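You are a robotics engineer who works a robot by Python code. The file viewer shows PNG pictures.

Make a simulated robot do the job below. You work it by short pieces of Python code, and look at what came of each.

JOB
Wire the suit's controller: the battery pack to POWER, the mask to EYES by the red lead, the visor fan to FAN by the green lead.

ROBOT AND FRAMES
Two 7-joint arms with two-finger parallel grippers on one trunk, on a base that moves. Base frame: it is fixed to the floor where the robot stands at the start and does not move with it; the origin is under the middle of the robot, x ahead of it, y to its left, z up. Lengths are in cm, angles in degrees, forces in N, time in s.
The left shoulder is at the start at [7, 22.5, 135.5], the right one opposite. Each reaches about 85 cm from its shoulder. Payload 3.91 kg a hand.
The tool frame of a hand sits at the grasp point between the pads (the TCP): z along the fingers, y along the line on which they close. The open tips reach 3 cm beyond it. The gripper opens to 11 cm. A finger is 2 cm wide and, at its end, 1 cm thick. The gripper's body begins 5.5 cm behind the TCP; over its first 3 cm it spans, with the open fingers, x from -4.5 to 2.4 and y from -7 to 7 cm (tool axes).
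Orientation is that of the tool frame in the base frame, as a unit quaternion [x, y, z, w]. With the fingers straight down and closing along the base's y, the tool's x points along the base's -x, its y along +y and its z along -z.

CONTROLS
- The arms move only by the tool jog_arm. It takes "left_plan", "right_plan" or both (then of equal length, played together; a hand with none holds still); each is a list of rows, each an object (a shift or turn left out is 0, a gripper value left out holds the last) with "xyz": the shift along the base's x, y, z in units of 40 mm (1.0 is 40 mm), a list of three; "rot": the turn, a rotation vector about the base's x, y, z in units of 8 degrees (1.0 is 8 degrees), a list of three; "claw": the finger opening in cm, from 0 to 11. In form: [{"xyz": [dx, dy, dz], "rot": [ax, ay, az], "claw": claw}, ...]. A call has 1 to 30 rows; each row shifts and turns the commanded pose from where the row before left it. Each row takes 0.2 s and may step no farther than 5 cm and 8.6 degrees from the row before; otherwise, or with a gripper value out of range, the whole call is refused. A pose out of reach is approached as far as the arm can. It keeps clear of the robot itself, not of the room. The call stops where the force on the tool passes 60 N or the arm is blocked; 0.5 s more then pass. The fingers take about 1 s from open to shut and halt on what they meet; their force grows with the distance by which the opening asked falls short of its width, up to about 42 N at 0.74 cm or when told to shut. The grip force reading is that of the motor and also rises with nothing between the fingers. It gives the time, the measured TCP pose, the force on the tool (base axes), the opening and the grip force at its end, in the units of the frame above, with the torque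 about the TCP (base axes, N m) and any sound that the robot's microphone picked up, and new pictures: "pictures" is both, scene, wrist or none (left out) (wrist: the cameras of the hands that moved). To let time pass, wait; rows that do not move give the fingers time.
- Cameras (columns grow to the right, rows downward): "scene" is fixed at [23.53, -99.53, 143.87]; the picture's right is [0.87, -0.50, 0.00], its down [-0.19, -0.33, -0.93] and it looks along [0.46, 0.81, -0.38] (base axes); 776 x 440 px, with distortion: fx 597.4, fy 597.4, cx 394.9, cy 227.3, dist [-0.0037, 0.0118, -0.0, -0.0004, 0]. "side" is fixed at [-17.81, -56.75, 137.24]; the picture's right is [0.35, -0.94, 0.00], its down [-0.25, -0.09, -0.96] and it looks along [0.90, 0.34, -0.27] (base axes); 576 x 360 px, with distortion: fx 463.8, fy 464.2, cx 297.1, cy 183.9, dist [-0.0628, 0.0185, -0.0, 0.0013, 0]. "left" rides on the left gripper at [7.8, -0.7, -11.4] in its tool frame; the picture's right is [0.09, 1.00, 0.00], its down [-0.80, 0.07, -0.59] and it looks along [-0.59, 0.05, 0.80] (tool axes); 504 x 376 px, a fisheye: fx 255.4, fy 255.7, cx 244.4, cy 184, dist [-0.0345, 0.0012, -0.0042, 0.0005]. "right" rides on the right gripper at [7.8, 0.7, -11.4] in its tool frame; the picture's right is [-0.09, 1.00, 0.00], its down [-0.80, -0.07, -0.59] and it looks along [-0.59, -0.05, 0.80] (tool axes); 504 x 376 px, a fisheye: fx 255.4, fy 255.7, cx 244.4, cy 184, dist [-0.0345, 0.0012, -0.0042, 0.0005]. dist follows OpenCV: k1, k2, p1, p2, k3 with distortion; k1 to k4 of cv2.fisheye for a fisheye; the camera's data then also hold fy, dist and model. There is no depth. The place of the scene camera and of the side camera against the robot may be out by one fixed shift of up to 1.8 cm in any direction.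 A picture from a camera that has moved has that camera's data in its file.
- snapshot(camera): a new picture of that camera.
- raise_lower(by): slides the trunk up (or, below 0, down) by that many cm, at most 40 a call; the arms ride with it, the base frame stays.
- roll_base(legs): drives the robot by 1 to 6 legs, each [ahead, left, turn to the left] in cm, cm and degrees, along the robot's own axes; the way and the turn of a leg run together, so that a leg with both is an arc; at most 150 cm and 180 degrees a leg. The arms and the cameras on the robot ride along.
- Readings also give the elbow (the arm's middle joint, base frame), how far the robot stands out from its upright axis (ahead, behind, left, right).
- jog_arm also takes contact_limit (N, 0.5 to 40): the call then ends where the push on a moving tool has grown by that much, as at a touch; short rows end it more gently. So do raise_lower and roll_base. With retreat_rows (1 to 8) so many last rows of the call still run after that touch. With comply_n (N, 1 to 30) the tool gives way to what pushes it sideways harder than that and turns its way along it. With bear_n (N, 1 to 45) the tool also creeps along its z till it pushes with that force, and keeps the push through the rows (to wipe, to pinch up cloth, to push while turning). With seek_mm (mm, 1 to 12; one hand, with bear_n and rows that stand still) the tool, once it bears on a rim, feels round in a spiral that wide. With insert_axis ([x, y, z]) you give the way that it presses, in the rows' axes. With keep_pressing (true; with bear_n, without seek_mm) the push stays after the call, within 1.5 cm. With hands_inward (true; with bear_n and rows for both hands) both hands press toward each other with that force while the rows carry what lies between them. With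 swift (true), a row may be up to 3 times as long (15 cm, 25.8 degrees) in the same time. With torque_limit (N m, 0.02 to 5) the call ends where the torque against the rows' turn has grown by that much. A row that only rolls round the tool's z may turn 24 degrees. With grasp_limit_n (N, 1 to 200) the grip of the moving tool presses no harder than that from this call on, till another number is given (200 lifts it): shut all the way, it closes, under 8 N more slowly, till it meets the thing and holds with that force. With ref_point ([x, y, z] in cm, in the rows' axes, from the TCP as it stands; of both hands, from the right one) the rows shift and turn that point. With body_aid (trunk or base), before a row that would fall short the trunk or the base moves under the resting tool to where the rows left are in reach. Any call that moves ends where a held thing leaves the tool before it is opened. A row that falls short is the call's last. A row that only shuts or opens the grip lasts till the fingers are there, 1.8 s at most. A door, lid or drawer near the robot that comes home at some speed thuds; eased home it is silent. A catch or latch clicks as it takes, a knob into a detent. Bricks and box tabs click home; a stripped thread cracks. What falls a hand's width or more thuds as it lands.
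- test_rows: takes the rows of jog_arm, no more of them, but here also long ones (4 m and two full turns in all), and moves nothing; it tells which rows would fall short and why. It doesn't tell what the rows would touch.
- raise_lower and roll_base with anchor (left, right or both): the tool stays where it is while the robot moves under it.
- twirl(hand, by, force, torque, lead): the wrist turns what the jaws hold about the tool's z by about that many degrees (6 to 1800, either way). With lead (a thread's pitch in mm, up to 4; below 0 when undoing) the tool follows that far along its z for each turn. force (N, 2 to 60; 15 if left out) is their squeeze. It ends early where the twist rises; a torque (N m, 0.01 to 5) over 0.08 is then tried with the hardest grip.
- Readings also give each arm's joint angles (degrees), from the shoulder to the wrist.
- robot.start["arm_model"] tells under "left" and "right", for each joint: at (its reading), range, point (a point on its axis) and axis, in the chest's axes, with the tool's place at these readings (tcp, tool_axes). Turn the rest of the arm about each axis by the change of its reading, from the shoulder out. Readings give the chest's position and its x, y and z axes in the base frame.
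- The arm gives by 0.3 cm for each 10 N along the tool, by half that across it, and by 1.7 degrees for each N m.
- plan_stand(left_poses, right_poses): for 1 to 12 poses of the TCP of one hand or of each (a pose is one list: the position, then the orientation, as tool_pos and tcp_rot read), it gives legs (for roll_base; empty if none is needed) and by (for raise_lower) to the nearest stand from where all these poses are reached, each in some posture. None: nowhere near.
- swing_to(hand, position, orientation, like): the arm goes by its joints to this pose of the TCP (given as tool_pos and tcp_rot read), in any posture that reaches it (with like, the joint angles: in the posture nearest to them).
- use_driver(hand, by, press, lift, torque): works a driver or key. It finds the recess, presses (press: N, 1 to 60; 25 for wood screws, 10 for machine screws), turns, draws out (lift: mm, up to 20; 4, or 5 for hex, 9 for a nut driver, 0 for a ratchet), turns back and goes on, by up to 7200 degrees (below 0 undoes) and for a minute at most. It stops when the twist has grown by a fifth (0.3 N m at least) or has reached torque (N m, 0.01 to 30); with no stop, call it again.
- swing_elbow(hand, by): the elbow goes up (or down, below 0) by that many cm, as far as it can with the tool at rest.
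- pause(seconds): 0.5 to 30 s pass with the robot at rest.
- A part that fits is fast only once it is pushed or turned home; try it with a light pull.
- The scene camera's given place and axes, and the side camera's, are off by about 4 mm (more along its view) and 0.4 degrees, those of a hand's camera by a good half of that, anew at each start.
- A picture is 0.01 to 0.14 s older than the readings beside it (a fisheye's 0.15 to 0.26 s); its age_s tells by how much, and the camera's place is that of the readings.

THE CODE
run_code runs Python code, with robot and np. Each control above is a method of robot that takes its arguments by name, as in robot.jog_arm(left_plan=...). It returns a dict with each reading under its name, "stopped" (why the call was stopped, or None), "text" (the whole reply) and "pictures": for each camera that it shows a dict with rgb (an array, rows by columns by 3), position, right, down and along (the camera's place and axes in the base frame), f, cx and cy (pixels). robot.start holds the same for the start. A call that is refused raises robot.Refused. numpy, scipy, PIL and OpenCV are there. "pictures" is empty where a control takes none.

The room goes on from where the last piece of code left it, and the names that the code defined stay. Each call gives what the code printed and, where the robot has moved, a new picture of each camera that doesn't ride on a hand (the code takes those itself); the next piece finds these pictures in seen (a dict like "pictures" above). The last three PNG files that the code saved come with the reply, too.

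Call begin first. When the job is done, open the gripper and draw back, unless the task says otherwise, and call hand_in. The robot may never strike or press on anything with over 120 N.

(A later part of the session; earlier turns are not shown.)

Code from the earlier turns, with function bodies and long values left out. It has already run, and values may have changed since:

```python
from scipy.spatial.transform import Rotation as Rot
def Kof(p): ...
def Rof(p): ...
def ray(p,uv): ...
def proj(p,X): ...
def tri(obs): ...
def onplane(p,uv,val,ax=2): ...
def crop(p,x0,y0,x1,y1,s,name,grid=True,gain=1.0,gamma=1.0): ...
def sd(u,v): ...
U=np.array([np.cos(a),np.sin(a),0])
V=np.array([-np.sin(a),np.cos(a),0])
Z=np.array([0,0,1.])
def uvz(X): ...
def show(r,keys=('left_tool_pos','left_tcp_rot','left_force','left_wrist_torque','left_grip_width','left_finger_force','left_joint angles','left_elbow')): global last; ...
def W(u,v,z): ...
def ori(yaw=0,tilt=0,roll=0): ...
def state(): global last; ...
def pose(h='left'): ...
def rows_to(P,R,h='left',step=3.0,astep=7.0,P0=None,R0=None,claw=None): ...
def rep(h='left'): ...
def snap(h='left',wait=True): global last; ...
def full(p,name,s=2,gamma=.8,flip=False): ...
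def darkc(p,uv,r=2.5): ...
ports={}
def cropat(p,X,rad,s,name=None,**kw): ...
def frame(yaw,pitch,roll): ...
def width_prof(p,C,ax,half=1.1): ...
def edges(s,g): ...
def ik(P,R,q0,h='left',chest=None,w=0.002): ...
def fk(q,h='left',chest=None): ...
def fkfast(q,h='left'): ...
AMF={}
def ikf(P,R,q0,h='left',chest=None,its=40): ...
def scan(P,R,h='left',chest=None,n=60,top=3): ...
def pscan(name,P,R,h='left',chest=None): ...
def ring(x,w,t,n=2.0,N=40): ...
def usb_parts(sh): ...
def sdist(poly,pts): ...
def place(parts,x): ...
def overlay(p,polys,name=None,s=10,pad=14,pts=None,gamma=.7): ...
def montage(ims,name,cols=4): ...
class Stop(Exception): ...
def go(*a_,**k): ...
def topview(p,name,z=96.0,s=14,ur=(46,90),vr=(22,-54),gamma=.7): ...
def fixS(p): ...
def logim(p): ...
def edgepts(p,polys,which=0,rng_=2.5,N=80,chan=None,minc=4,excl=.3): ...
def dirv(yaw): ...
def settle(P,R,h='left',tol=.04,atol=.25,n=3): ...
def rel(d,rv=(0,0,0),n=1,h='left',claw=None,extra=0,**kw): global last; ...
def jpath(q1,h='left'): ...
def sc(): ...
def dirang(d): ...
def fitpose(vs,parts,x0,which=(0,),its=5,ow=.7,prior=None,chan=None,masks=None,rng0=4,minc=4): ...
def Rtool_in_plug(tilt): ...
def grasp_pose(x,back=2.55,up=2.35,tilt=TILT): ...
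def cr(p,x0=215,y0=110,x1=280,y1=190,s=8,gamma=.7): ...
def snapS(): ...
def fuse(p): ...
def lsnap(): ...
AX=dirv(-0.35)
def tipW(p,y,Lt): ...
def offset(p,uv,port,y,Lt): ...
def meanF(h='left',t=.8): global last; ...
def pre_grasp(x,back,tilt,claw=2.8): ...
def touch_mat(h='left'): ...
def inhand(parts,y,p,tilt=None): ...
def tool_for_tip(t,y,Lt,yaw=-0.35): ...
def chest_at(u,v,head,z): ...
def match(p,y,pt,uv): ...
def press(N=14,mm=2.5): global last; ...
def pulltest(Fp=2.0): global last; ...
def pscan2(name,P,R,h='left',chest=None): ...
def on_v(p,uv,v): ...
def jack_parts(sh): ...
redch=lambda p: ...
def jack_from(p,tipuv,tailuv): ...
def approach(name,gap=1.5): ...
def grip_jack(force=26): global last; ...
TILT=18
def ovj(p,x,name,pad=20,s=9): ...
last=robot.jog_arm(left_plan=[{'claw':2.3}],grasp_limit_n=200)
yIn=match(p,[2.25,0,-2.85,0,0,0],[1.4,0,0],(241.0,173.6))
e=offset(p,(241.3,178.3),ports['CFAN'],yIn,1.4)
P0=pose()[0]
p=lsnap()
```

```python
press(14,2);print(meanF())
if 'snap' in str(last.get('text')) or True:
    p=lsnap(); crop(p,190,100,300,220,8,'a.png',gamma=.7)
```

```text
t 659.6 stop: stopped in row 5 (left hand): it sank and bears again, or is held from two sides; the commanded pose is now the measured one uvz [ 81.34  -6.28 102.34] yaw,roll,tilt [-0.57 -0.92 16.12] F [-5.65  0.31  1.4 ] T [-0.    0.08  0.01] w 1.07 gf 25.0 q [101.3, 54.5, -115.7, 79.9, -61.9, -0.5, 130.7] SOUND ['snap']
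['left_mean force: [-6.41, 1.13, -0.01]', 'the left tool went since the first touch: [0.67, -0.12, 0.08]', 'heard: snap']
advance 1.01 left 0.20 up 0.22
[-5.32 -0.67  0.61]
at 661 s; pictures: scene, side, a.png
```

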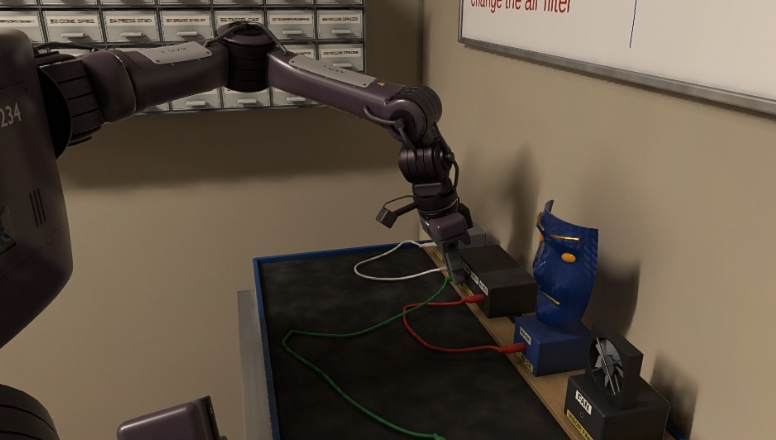

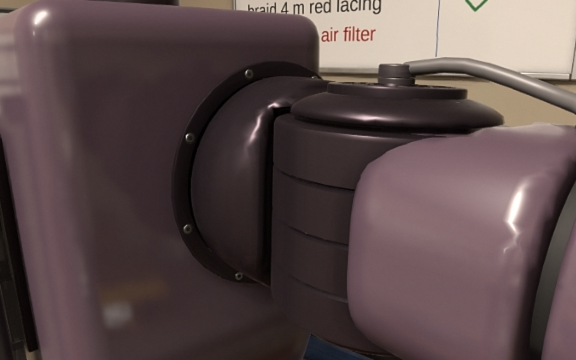

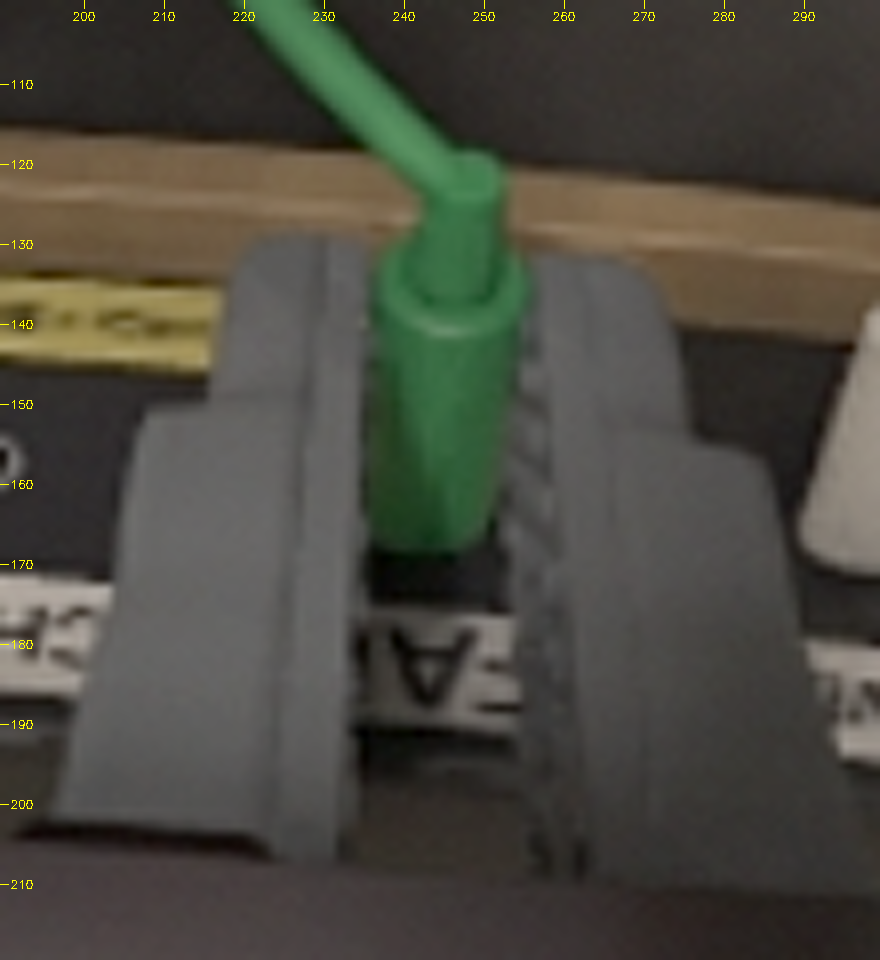

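```python
pulltest(1.8)
last=robot.jog_arm(left_plan=[{'claw':2.3},{},{}]);rep()
rel(-AX*.3+Z*.5,n=2)
rel(Z*1.5-AX*.5,n=3)
rel(Z*3-AX*2.5,n=5)
p=lsnap(); full(p,'a.png')
```

```text
[-2.11  0.69  0.71] moved -0.01 None
[-1.13  0.73  1.64] moved -0.01 None
[ 1.75 -0.04  1.96] moved -0.02 None
[ 4.16 -1.01  1.73] moved -0.03 None
t 666.8 stop: None uvz [ 81.32  -6.29 102.32] yaw,roll,tilt [-0.45 -0.9  16.34] F [ 1.53 -0.74  3.1 ] T [-0.05 -0.15  0.03] w 1.07 gf 25.1 q [101.3, 55.0, -115.6, 80.6, -61.7, -1.1, 130.8] 
[0.62 0.51 2.86]
t 668.8 stop: None uvz [ 81.36  -6.34 102.08] yaw,roll,tilt [-0.57 -0.9  16.23] F [-0.25  0.56 -1.4 ] T [ 0.02 -0.03 -0.02] w 2.27 gf 0.1 q [101.2, 54.9, -115.6, 80.5, -61.7, -1.0, 130.8] 
t 669.5 stop: None uvz [ 81.07  -6.29 102.72] yaw,roll,tilt [-0.45 -0.9  16.34] F [ 0.44 -0.51  0.7 ] T [ 0.01 -0.01 -0.02] w 2.27 gf 0.0 q [101.9, 55.6, -115.3, 81.6, -62.5, -1.3, 131.2] 
t 670.5 stop: None uvz [ 80.51  -6.29 104.28] yaw,roll,tilt [-0.57 -0.89 16.34] F [ 0.36 -0.22 -0.6 ] T [0.   0.   0.02] w 2.27 gf 0.1 q [103.5, 56.7, -114.4, 83.4, -64.8, -1.4, 131.4] 
t 671.9 stop: None uvz [ 78.17  -6.23 107.16] yaw,roll,tilt [-0.45 -0.9  16.34] F [-0.12  0.48  0.7 ] T [-0.02  0.01 -0.02] w 2.27 gf 0.1 q [107.3, 60.9, -112.4, 90.7, -70.1, -2.6, 133.9]
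at 672 s; pictures: scene, side, a.png
```

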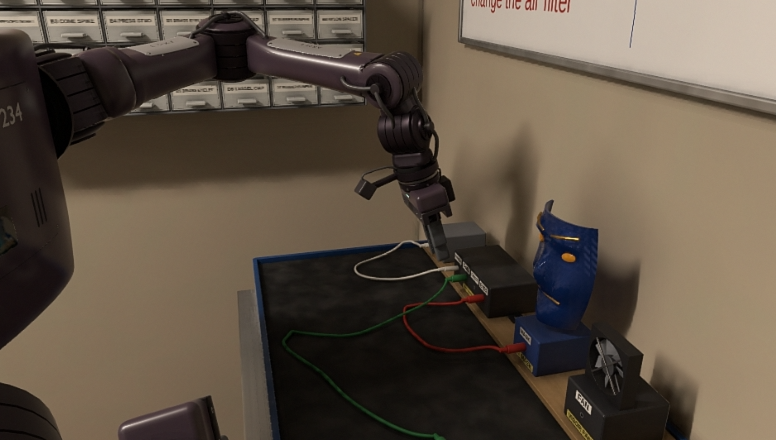

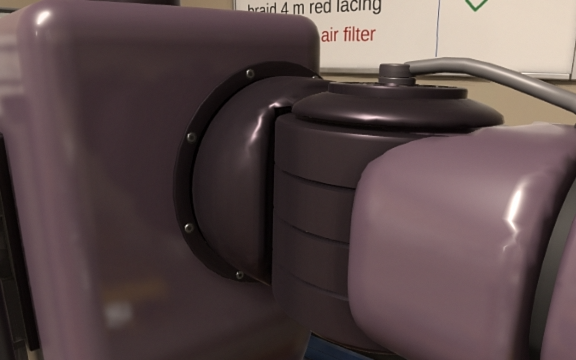

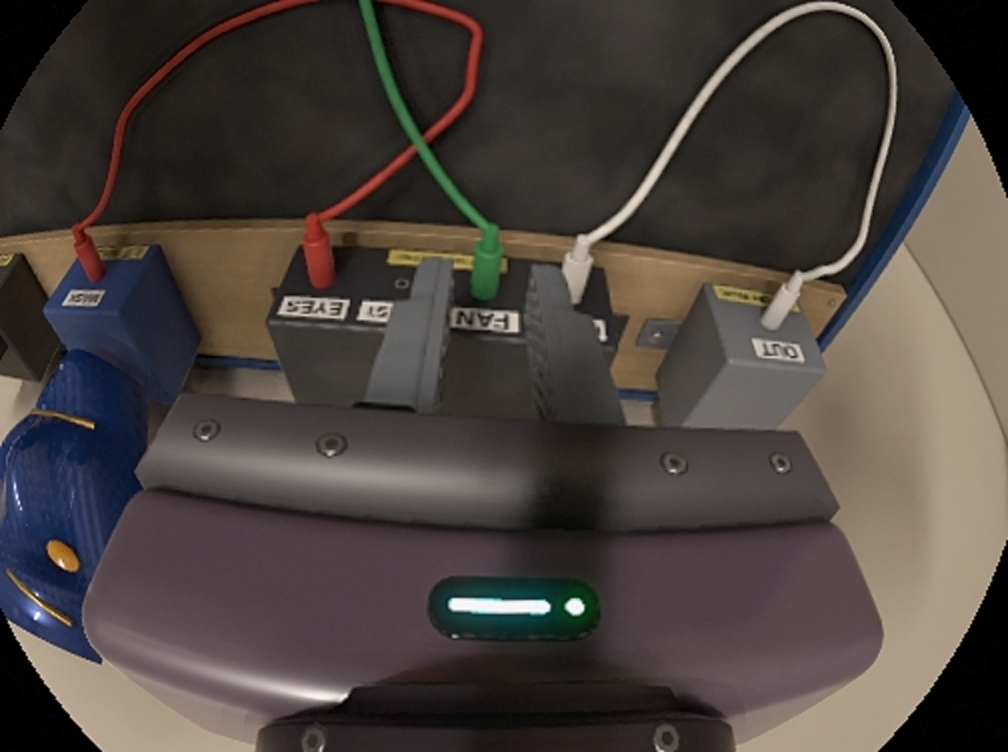

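```python
go(W(70,-10,110),ori(-5,16))
go(W(66,-37,108),ori(-70,16),astep=5)
p=lsnap(); pG1=p; full(p,'a.png'); topview(p,'c.png',z=96.3,s=22,ur=(48,84),vr=(-12,-52))
print(last['text'])
```

```text
t 673.7 stop: None uvz [ 69.89  -9.89 110.  ] yaw,roll,tilt [-5.03 -0.19 16.01] F [ 0.14  0.66 -0.1 ] T [-0.01 -0.    0.  ] w 2.27 gf 0.1 q [112.4, 66.3, -110.1, 111.3, -77.6, -4.6, 144.1] 
t 676.8 stop: None uvz [ 66.05 -37.2  107.98] yaw,roll,tilt [-70.28   0.13  16.21] F [-1.48  0.55 -0.9 ] T [-0.01 -0.03  0.01] w 2.27 gf 0.1 q [105.5, 28.3, -107.6, 96.9, -62.3, 8.1, 105.4] 
time: 677.3
left_tool_pos: [54.7, -52.44, 108.0]
left_tcp_rot: [0.666, 0.733, -0.093, 0.105]
left_force: [-0.4, 0.4, 0.2]
left_mean force: [0.15, -0.33, -0.2]
left_wrist_torque: [0.04, 0.0, 0.02]
left_grip_width: 2.27
left_finger_force: 0.2
left_joint angles: [105.5, 28.2, -107.6, 96.9, -62.3, 8.1, 105.5]
left_elbow: [52.93, -16.43, 138.78]
right_tool_pos: [29.07, -63.54, 112.0]
right_tcp_rot: [0.078, 0.874, 0.455, 0.15]
right_force: [0.3, 0.7, 0.0]
right_mean force: [-0.09, -0.34, 0.09]
right_wrist_torque: [-0.05, 0.01, 0.03]
right_grip_width: 2.0
right_finger_force: 0.0
right_joint angles: [87.8, 87.6, -95.5, 125.3, -47.4, 42.2, 121.3]
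right_elbow: [-10.37, -80.73, 131.99]
trunk travel left (down, up): [-81.5, 12.5]
robot x, y, heading: [6.18, -30.68, -29.4]
stands out: [57.8, 26.5, 42.1, 59.3]
chest position: [7.01, -30.89, 132.02]
chest axes: [[0.8717, -0.49, -0.0038], [0.49, 0.8717, 0.0013], [0.0026, -0.003, 1.0]]
at 677 s; pictures: scene, side, a.png, c.png
```

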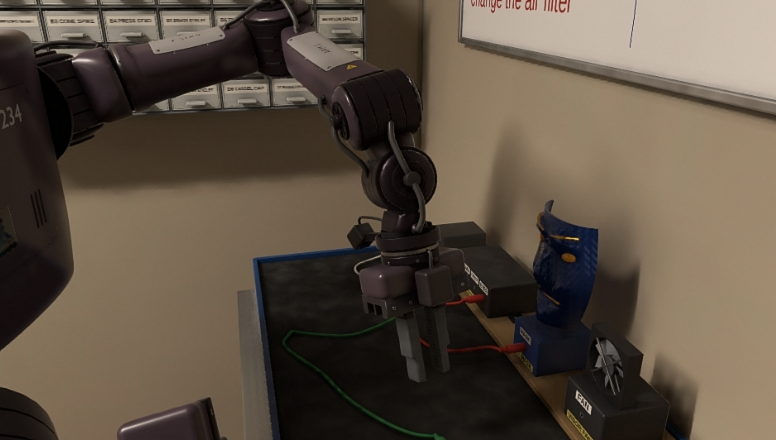

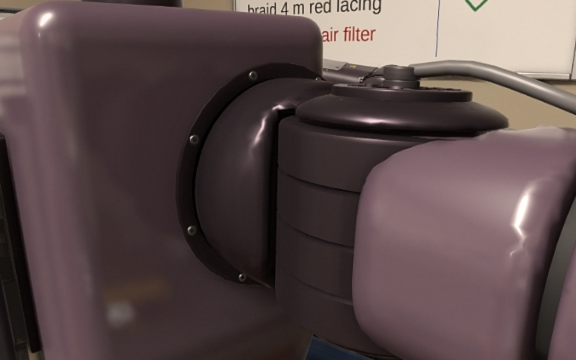

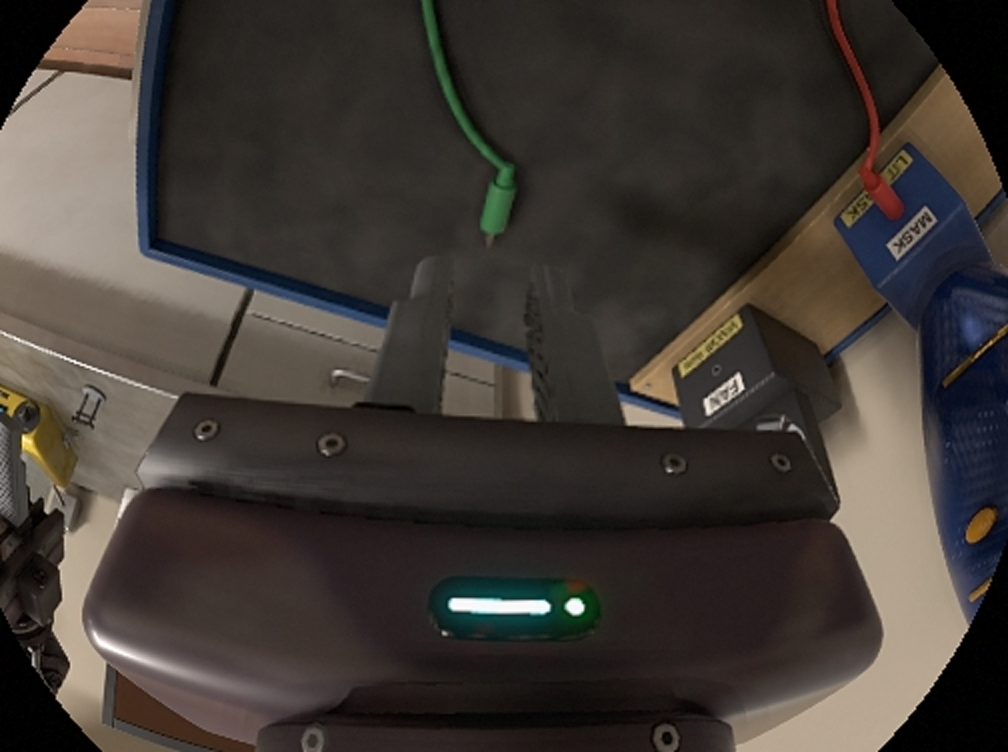

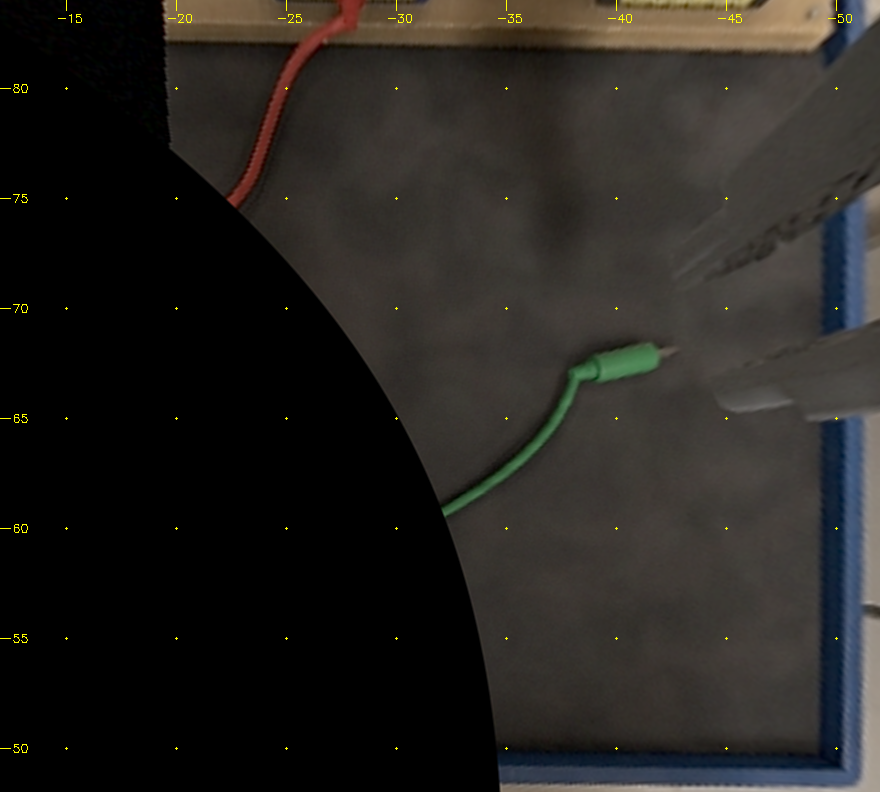

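```python
cp=np.array(last['chest position']);ca=np.array(last['chest axes']).T;b0=np.r_[last['robot x, y, heading'][:2],0]
q0=[94.8,26.5,-107.7,72.2,-65.7,-8.0,150.0]
for du,dv,dh in [(0,0,0),(0,-5,0),(0,-8,0),(0,0,-8),(0,0,-12),(0,-5,-6),(2,-6,0),(0,-8,-8)]:
    Rz=Rot.from_euler('z',dh,degrees=True).as_matrix()
    ch=(b0+du*U+dv*V+Rz@(cp-b0),Rz@ca)
    out=[]
    for P,t in [(W(76,-42.85,102.2),24),(W(80.6,-42.85,102.2),24),(W(80.8,-42.85,102.2),19)]:
        q,e,_=ikf(P,ori(0,t),q0,chest=ch);out.append((np.round(q).astype(int).tolist(),round(e,2)))
    print(du,dv,dh,out)
print(AMF['left']['rg'])
for z in (85,90,95):
    print(z,[uvz(onplane(pG1,uv,z)) for uv in [(5,166),(88,197),(15,205),(33,255)]])
print('floor',[uvz(onplane(pG1,uv,0)) for uv in [(22,33),(64,38)]])
```

```text
0 0 0 [([92, 2, -106, 58, -70, -13, 162], np.float64(0.02)), ([91, -4, -109, 42, -67, -7, 153], np.float64(0.01)), ([90, -9, -110, 30, -69, 1, 147], np.float64(0.01))]
0 -5 0 [([93, 12, -106, 70, -70, -15, 164], np.float64(0.0)), ([93, 8, -108, 57, -67, -10, 155], np.float64(0.01)), ([92, 5, -108, 49, -69, -4, 151], np.float64(0.02))]
0 -8 0 [([94, 18, -106, 76, -69, -16, 163], np.float64(0.0)), ([93, 14, -108, 63, -66, -11, 155], np.float64(0.0)), ([93, 11, -107, 57, -68, -5, 152], np.float64(0.0))]
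0 0 -8 [([93, 15, -106, 71, -72, -15, 168], np.float64(0.0)), ([93, 12, -108, 58, -68, -11, 160], np.float64(0.0)), ([92, 10, -107, 51, -70, -5, 156], np.float64(0.01))]
0 0 -12 [([94, 22, -106, 76, -73, -17, 171], np.float64(0.0)), ([93, 20, -108, 64, -69, -13, 162], np.float64(0.0)), ([93, 18, -107, 59, -71, -7, 159], np.float64(0.0))]
0 -5 -6 [([94, 22, -106, 78, -71, -17, 167], np.float64(0.0)), ([94, 19, -108, 66, -68, -13, 159], np.float64(0.02)), ([93, 17, -107, 60, -70, -7, 156], np.float64(0.0))]
2 -6 0 [([94, 15, -106, 77, -71, -17, 167], np.float64(0.0)), ([93, 12, -107, 65, -68, -13, 159], np.float64(0.0)), ([93, 10, -107, 59, -70, -6, 155], np.float64(0.01))]
0 -8 -8 [([95, 31, -107, 86, -71, -18, 168], np.float64(0.0)), ([95, 28, -108, 75, -67, -15, 160], np.float64(0.01)), ([94, 26, -107, 69, -69, -8, 157], np.float64(0.01))]
[[ -66.  170.]
 [ -23.  147.]
 [-147.  147.]
 [   2.  144.]
 [ -84.   84.]
 [-115.  115.]
 [-172.  172.]]
85 [array([ 11.78, -88.85,  85.  ]), array([ 43.42, -89.23,  85.  ]), array([   4.77, -116.81,   85.  ]), array([ -17.12, -201.01,   85.  ])]
90 [array([ 19.65, -79.21,  90.  ]), array([ 46.31, -79.53,  90.  ]), array([  13.73, -102.77,   90.  ]), array([  -4.7 , -173.72,   90.  ])]
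95 [array([ 27.51, -69.57,  95.  ]), array([ 49.19, -69.83,  95.  ]), array([ 22.7 , -88.73,  95.  ]), array([   7.71, -146.44,   95.  ])]
floor [array([-56.34, -92.15,   0.  ]), array([-19.06, -92.34,   0.  ])]
at 677 s; pictures: none, as the robot has not moved
```

```python
r=robot.roll_base(legs=[[2.0,-7.7,0]]);last=r;rep();print(r['stopped'],r['robot x, y, heading'],uvz(np.r_[r['robot x, y, heading'][:2],0]))
xj=jack_from(pG1,(244.2,123.0),(254,83.5));print(xj)
TILT=24
G=W(xj[0],xj[1],104)-2.62*dirv(xj[3])
last=robot.jog_arm(left_plan=[{'claw':2.6}],grasp_limit_n=200)
go(G+Z*3,ori(xj[3],TILT),astep=5)
go(G,ori(xj[3],TILT),step=1.2)
p=lsnap(); ovj(p,xj,'a.png',pad=25); crop(p,200,60,300,160,9,'b.png',gamma=.7)
```

```text
t 679.0 stop: None uvz [ 65.95 -45.29 108.12] yaw,roll,tilt [-70.35   0.23  15.96] F [-0.24  0.14  0.5 ] T [0. 0. 0.] w 2.27 gf 0.0 q [105.5, 28.2, -107.6, 96.9, -62.5, 8.1, 105.5] 
None [4.74, -37.84, -29.3] [ 13.94 -35.5    0.  ]
len 4.805819104196389
[ 67.9  -41.45  96.35 -75.97   0.     0.  ]
t 681.0 stop: None uvz [ 67.13 -38.89 107.02] yaw,roll,tilt [-75.75   0.18  24.  ] F [-0.17 -0.15 -1.2 ] T [-0.01 -0.    0.01] w 2.59 gf 0.0 q [103.5, 45.1, -108.8, 105.1, -54.4, 6.6, 91.1] 
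t 681.9 stop: None uvz [ 67.32 -39.04 103.91] yaw,roll,tilt [-76.19   0.02  23.75] F [0.41 0.   0.4 ] T [0.01 0.   0.03] w 2.59 gf 0.1 q [100.9, 44.0, -111.3, 103.5, -50.9, 5.0, 89.3]
at 682 s; pictures: scene, side, a.png, b.png
```

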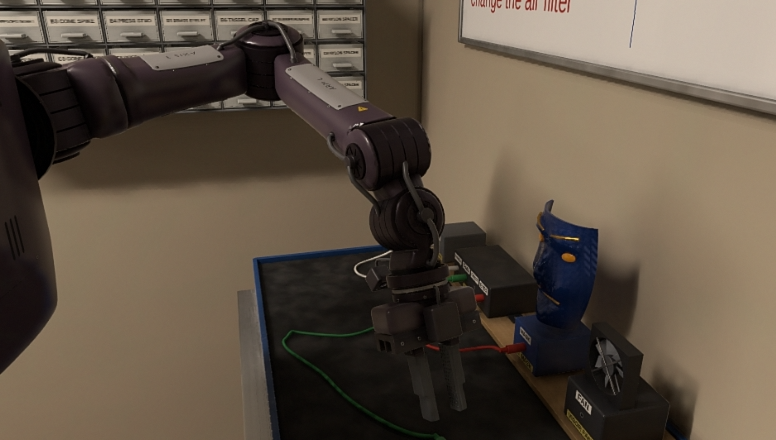

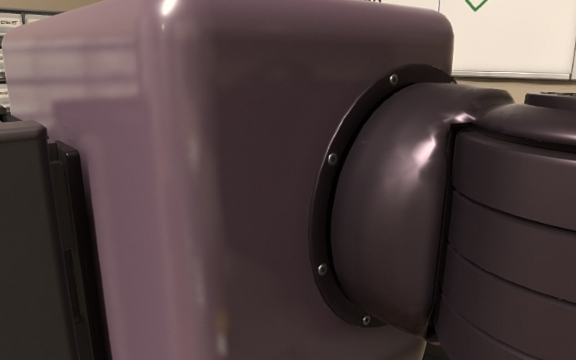

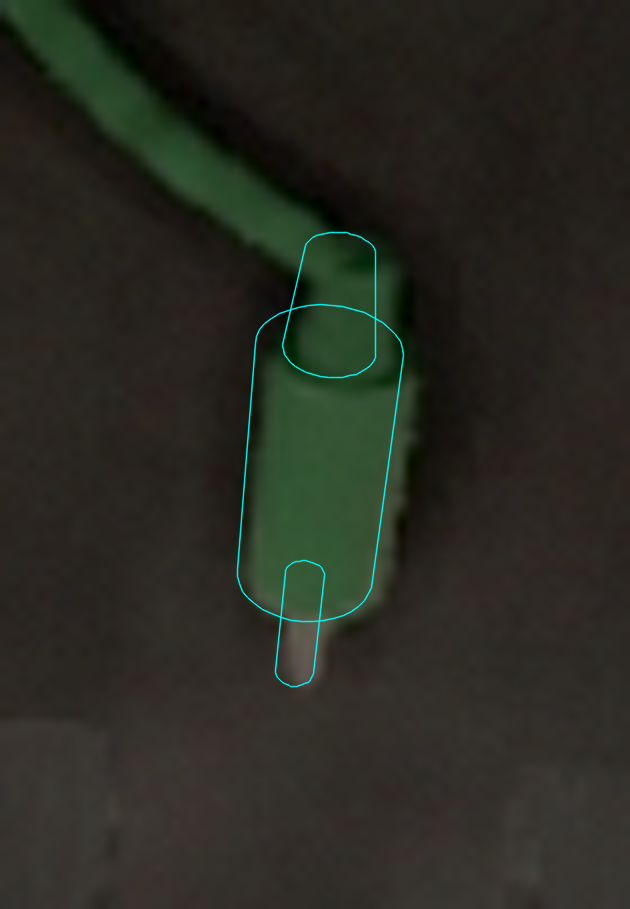

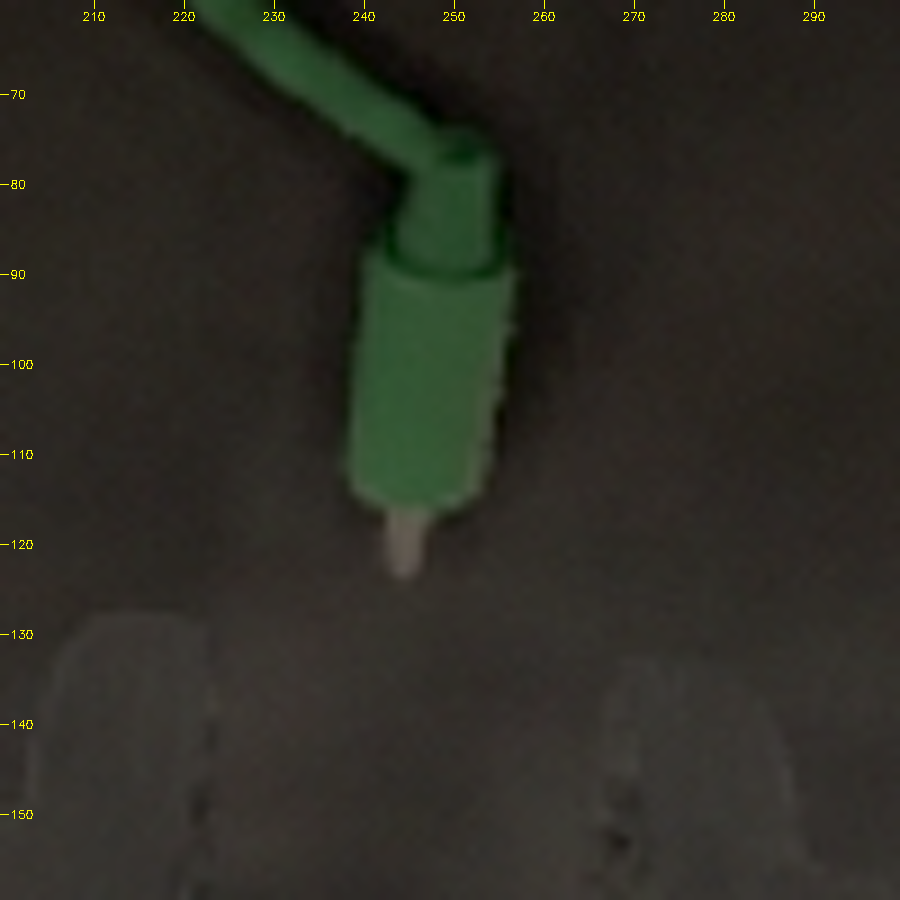

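```python
xj=jack_from(p,(244.4,122.3),(250.5,77.3));print(xj)
G=W(xj[0],xj[1],100.6)-2.65*dirv(xj[3]);Rg=ori(xj[3],TILT)
go(G,Rg,step=1.0)
print('tcp err',(pose()[0]-G)@dirv(xj[3]),(pose()[0]-G)@dirv(xj[3]+90))
p=lsnap(); ovj(p,xj,'a.png',pad=28)
```

```text
len 4.738800070991368
[ 68.03 -41.43  96.35 -76.75   0.     0.  ]
t 683.7 stop: None uvz [ 67.42 -38.76 100.64] yaw,roll,tilt [-76.83  -0.25  24.16] F [ 0.42 -0.82  0.6 ] T [-0.04 -0.03  0.01] w 2.59 gf 0.2 q [96.8, 43.7, -112.4, 101.3, -47.4, 3.3, 86.1] 
tcp err -0.09364090306844998 0.02682965776843384
at 684 s; pictures: scene, side, a.png
```

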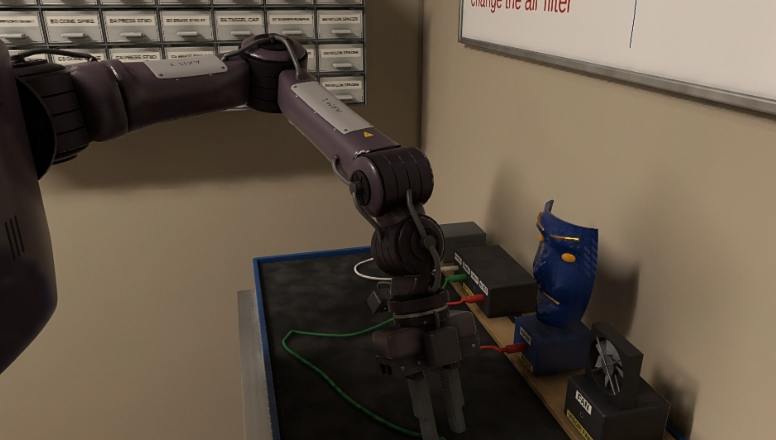

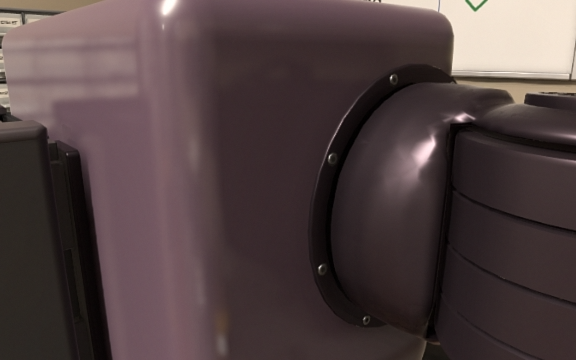

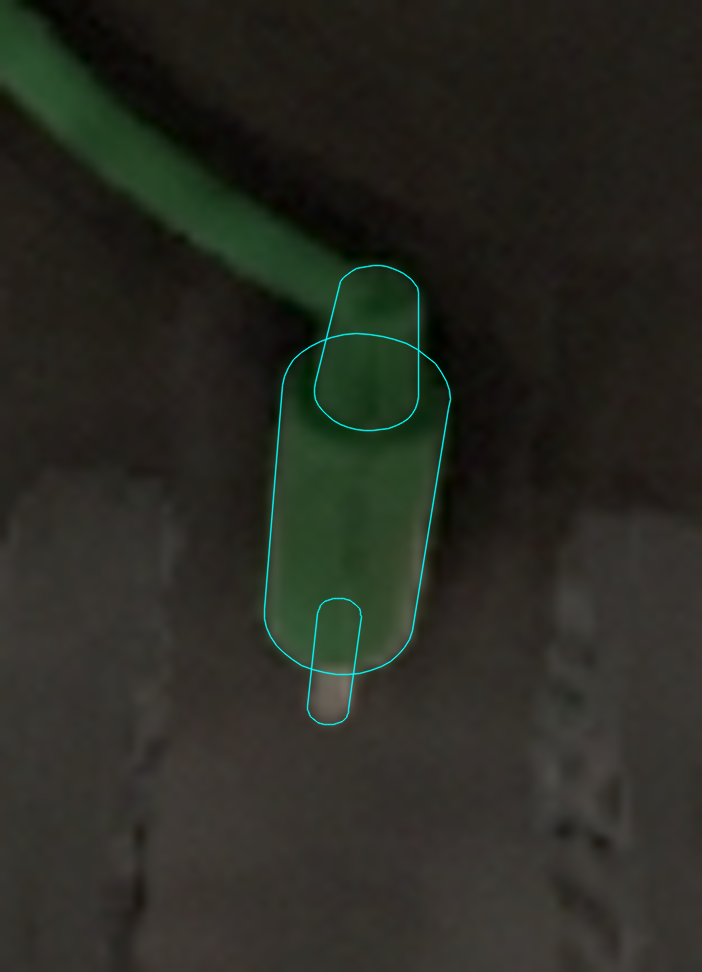

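```python
p,y=grip_jack();print(y)
```

```text
t 687.3 stop: stopped in row 13 (left hand): the force on the tool changed by as much as was asked; the commanded pose now lies on the row's line, as far along as the tool got uvz [ 67.36 -38.76  99.19] yaw,roll,tilt [-76.67  -0.29  24.16] F [-0.36  0.22 -0.6 ] T [-0.01 -0.    0.01] w 2.59 gf 0.1 q [94.8, 43.3, -112.8, 100.3, -46.0, 2.3, 85.1] 
[0.06 0.4  1.25]
t 690.6 stop: None uvz [ 67.21 -38.86  99.21] yaw,roll,tilt [-76.75  -0.27  23.99] F [ 0.32 -0.44  0.3 ] T [-0.04 -0.02  0.03] w 1.05 gf 16.1 q [94.8, 42.9, -112.7, 100.0, -46.3, 2.4, 85.3] 
t 691.6 stop: None uvz [ 67.32 -38.89  99.71] yaw,roll,tilt [-76.75  -0.27  23.99] F [-0.41  0.41  0.  ] T [ 0.   -0.02 -0.02] w 1.05 gf 15.6 q [95.3, 43.1, -112.3, 100.3, -46.9, 2.7, 85.6] 
[ 0.05  0.01 -0.18]
t 696.7 stop: None uvz [ 67.26 -38.86  99.69] yaw,roll,tilt [-76.67  -0.29  24.16] F [-1.02 -0.47  0.7 ] T [-0.01  0.04 -0.03] w 1.05 gf 22.9 q [95.1, 43.3, -112.2, 100.6, -46.8, 2.5, 85.5] 
[ 3.08  0.03 -2.79  0.    0.    0.  ]
at 697 s; pictures: scene, side, a.png
```

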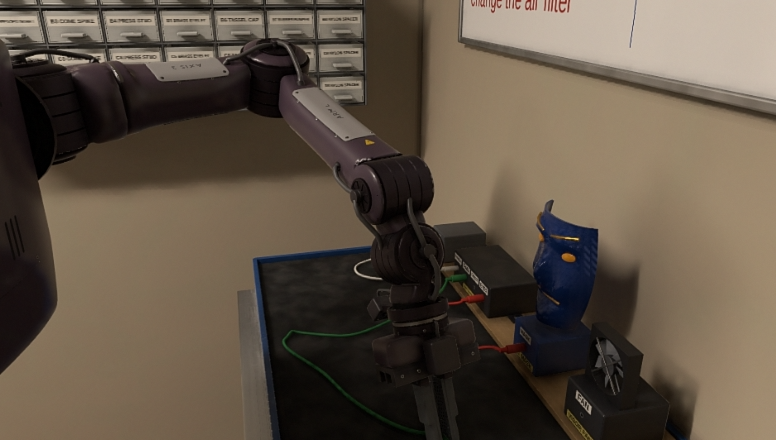

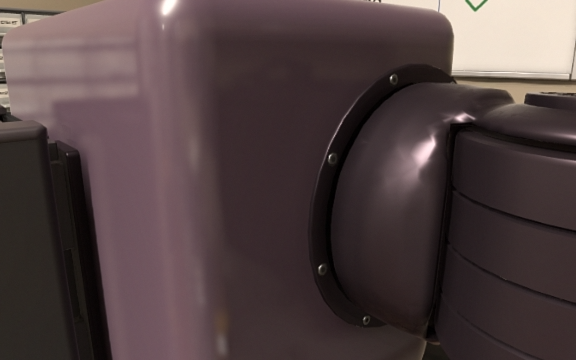

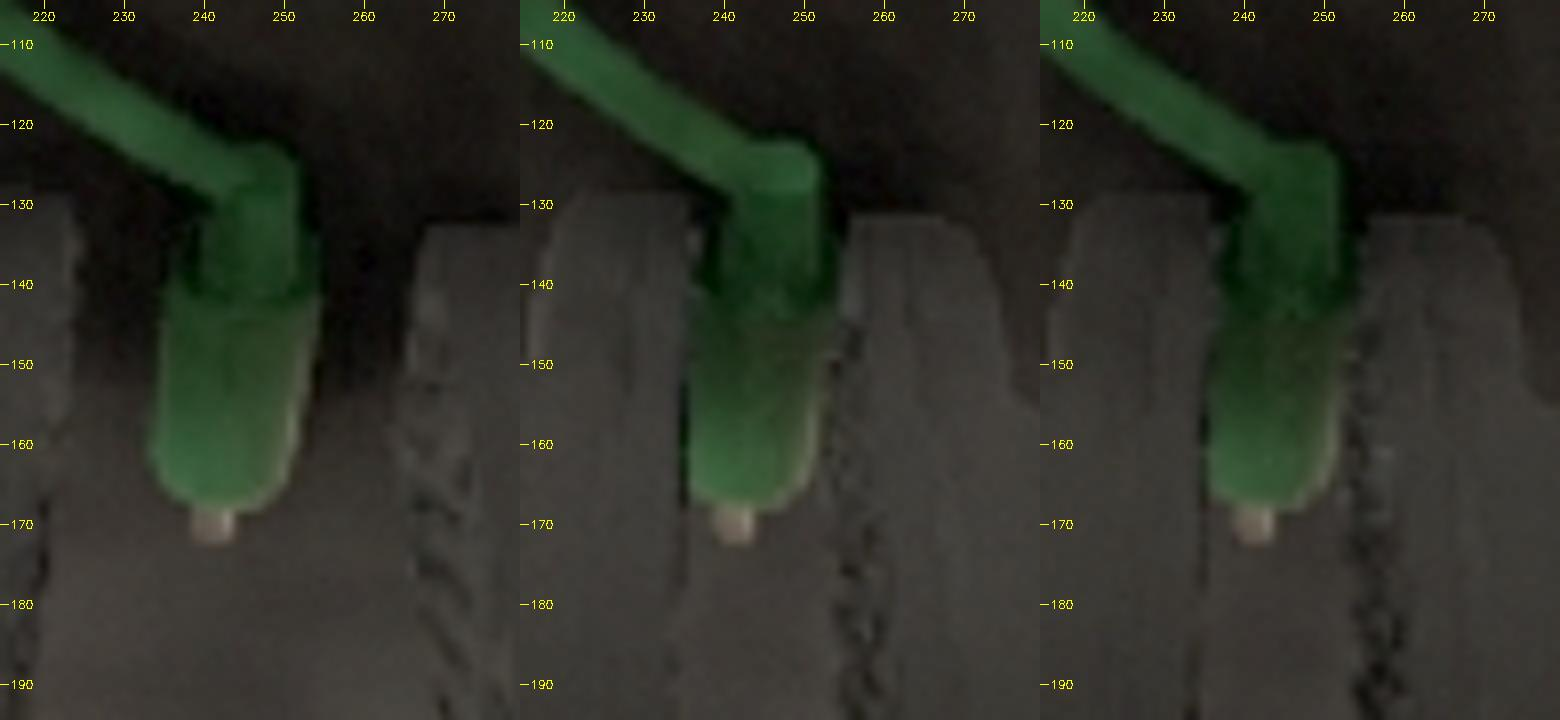

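```python
yIn=match(p,[2.7,0,-2.81,0,0,0],[1.4,0,0],(241.3,170.9));print(yIn)
rel(Z*3,n=6)
go(W(69,-41,103),ori(-35,TILT),step=.8,astep=4)
go(W(71.5,-42.8,103),ori(-1,TILT),step=.8,astep=4)
print(meanF())
p=approach('FAN'); print(meanF()); full(p,'a.png'); crop(p,205,110,285,215,10,'b.png',gamma=.6)
```

```text
[ 2.68  0.01 -2.81  0.    0.    0.  ]
t 698.1 stop: None uvz [ 67.33 -38.92 102.55] yaw,roll,tilt [-76.67  -0.29  24.16] F [-0.66  0.14 -0.4 ] T [ 0.01 -0.04 -0.03] w 1.05 gf 23.5 q [97.9, 44.3, -110.1, 102.3, -50.4, 4.1, 87.1] 
t 700.9 stop: None uvz [ 68.94 -41.   103.  ] yaw,roll,tilt [-35.26   0.03  24.02] F [ 0.2  -0.78  0.  ] T [ 0.   -0.01  0.01] w 1.05 gf 22.8 q [96.2, 35.6, -106.2, 102.3, -59.6, -15.1, 134.1] 
t 703.2 stop: None uvz [ 71.65 -42.72 103.13] yaw,roll,tilt [-0.92  0.31 24.08] F [ 0.17  0.56 -0.3 ] T [-0.02  0.04 -0.01] w 1.05 gf 23.5 q [94.7, 20.9, -104.0, 88.1, -74.2, -19.3, 170.9] 
[-0.21  0.08  0.1 ]
t 705.2 stop: None uvz [ 75.14 -42.77 102.71] yaw,roll,tilt [-0.4  -0.06 23.87] F [-0.    0.41  0.4 ] T [ 0.04  0.03 -0.01] w 1.05 gf 23.5 q [93.9, 19.7, -104.0, 80.0, -71.5, -17.5, 164.4] 
t 706.5 stop: None uvz [ 77.75 -42.81 102.13] yaw,roll,tilt [ 0.11  0.07 23.95] F [ 0.02 -0.1   0.8 ] T [0.03 0.02 0.04] w 1.05 gf 23.5 q [92.9, 17.9, -104.4, 73.1, -69.5, -16.2, 159.9] 
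predicted port px [[238.86 180.37]]
[-0.05  0.09 -0.22]
at 708 s; pictures: scene, side, a.png, b.png
```

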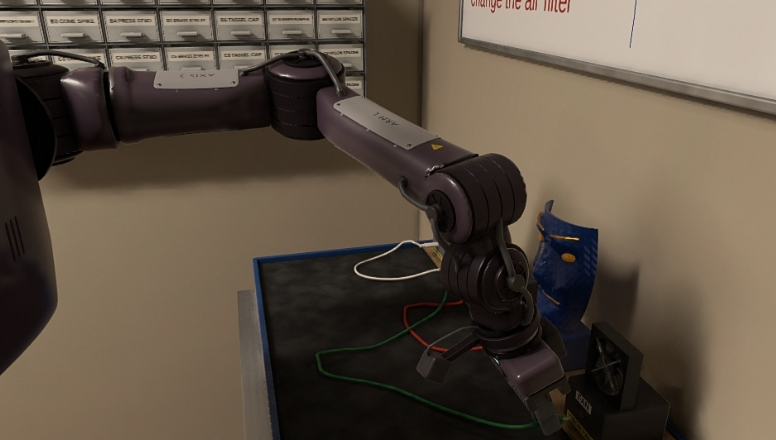

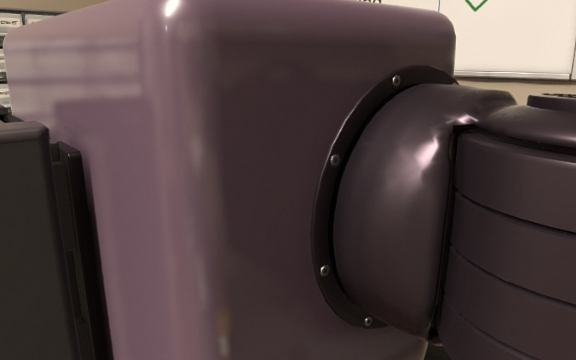

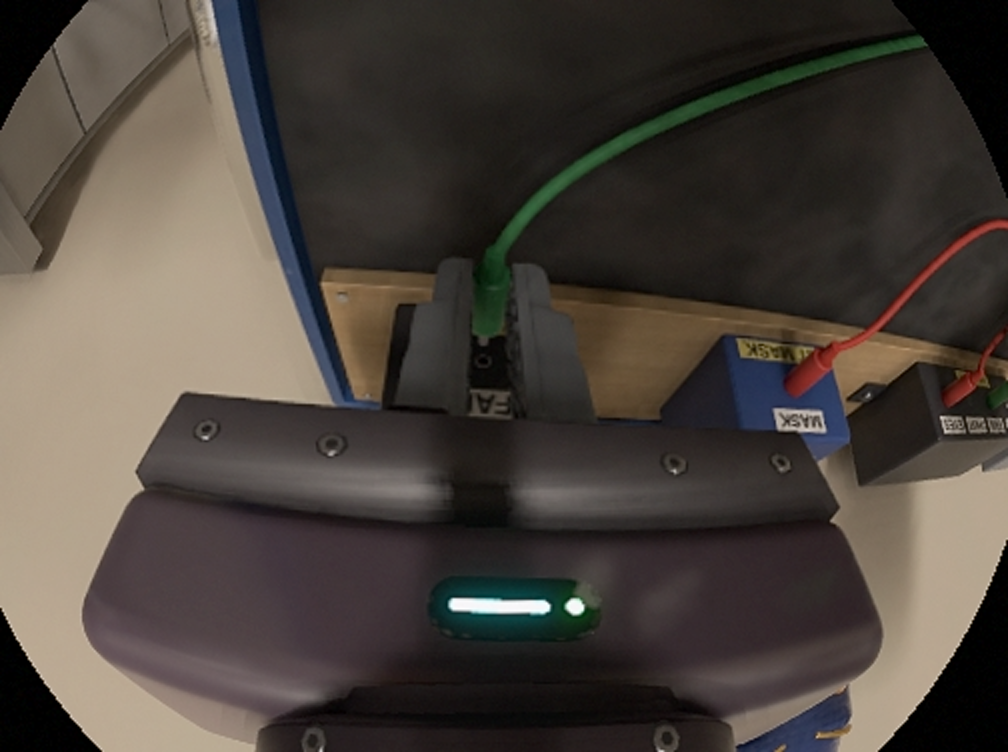

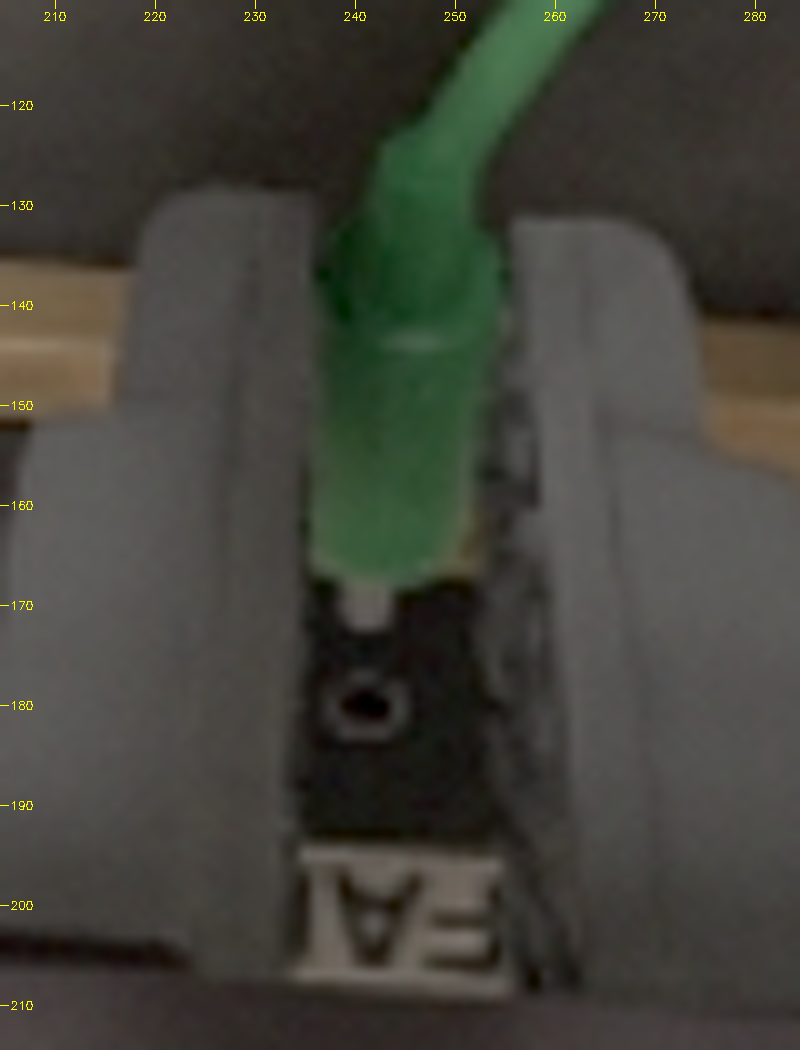

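```python
e=offset(p,(241.1,180.0),ports['FAN'],yIn,1.4)
rel(e-AX*.6,n=4,extra=2)
p=lsnap();print(proj(p,ports['FAN']));crop(p,220,150,265,200,18,'b.png',gamma=.55)
s=sc();crop(s,480,300,680,440,5,'a.png',gamma=.6)
```

```text
port-tip: ahead 1.36 left 0.09 up -0.03  port seen [ 83.2  -42.68  99.33]
t 709.8 stop: None uvz [ 78.49 -42.71 102.36] yaw,roll,tilt [ 0.11  0.07 23.95] F [ 0.44 -0.1  -0.5 ] T [-0.03  0.02  0.  ] w 1.05 gf 23.0 q [92.7, 17.4, -104.5, 70.9, -68.9, -15.6, 158.3] 
[[239.   174.32]]
at 710 s; pictures: scene, side, b.png, a.png
```

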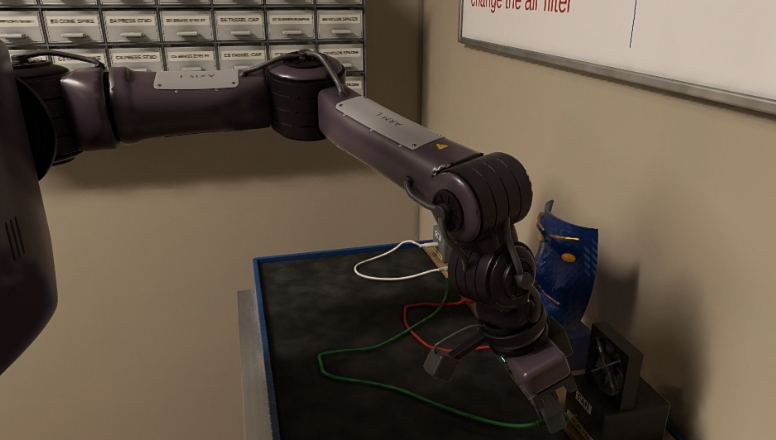

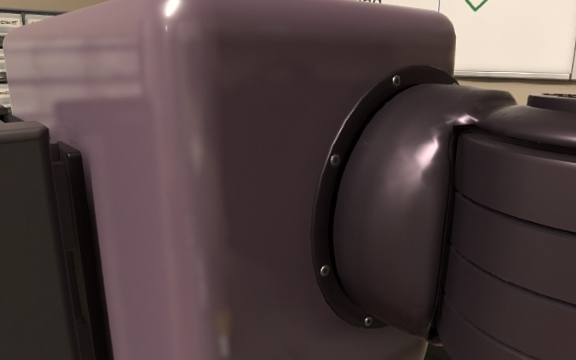

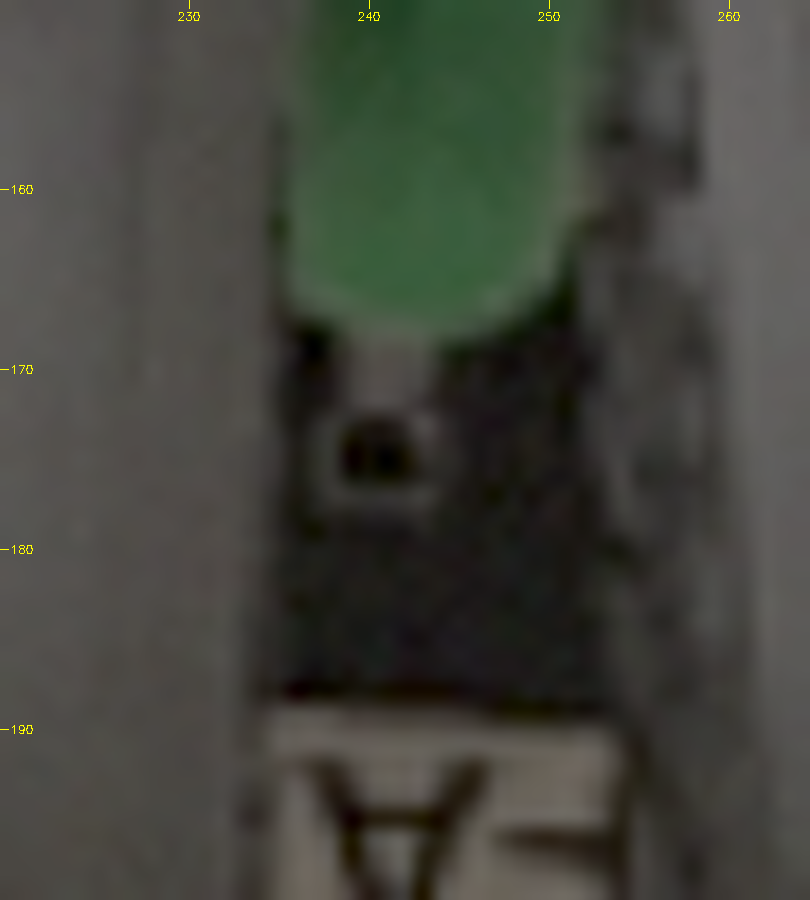

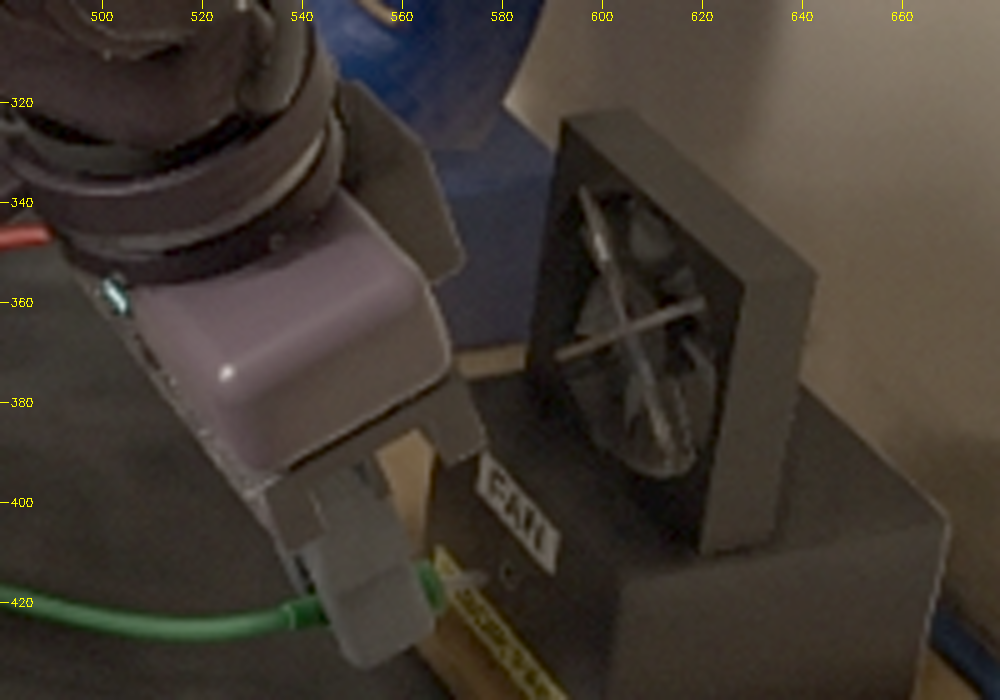

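```python
e=offset(p,(240.6,174.5),ports['FAN'],yIn,1.4)
rel(e-AX*(e@AX),n=1,extra=2)
P0=pose()[0]
rel(AX*1.2,n=16,contact_limit=3);print('advance',(pose()[0]-P0)@AX,meanF())
p=lsnap();crop(p,220,150,265,200,18,'b.png',gamma=.55)
s=sc();crop(s,530,380,620,440,11,'a.png',gamma=.55)
```

```text
port-tip: ahead 0.65 left -0.01 up -0.09  port seen [ 83.2  -42.73  99.38]
t 711.0 stop: None uvz [ 78.43 -42.69 102.12] yaw,roll,tilt [ 0.11  0.07 23.95] F [ 0.63 -0.46 -0.2 ] T [0.01 0.   0.02] w 1.05 gf 23.1 q [92.7, 17.4, -104.5, 70.9, -68.9, -15.7, 158.3] 
t 715.0 stop: stopped in row 16 (left hand): the force on the tool changed by as much as was asked; the commanded pose now lies on the row's line, as far along as the tool got uvz [ 79.52 -42.74 102.14] yaw,roll,tilt [ 0.11  0.07 23.95] F [ 0.87  0.22 -0.3 ] T [-0.01  0.03  0.01] w 1.05 gf 22.9 q [92.4, 16.6, -104.4, 68.1, -68.3, -15.0, 156.4] 
advance 1.0871207824914377 [ 0.69  0.33 -0.6 ]
at 716 s; pictures: scene, side, b.png, a.png
```

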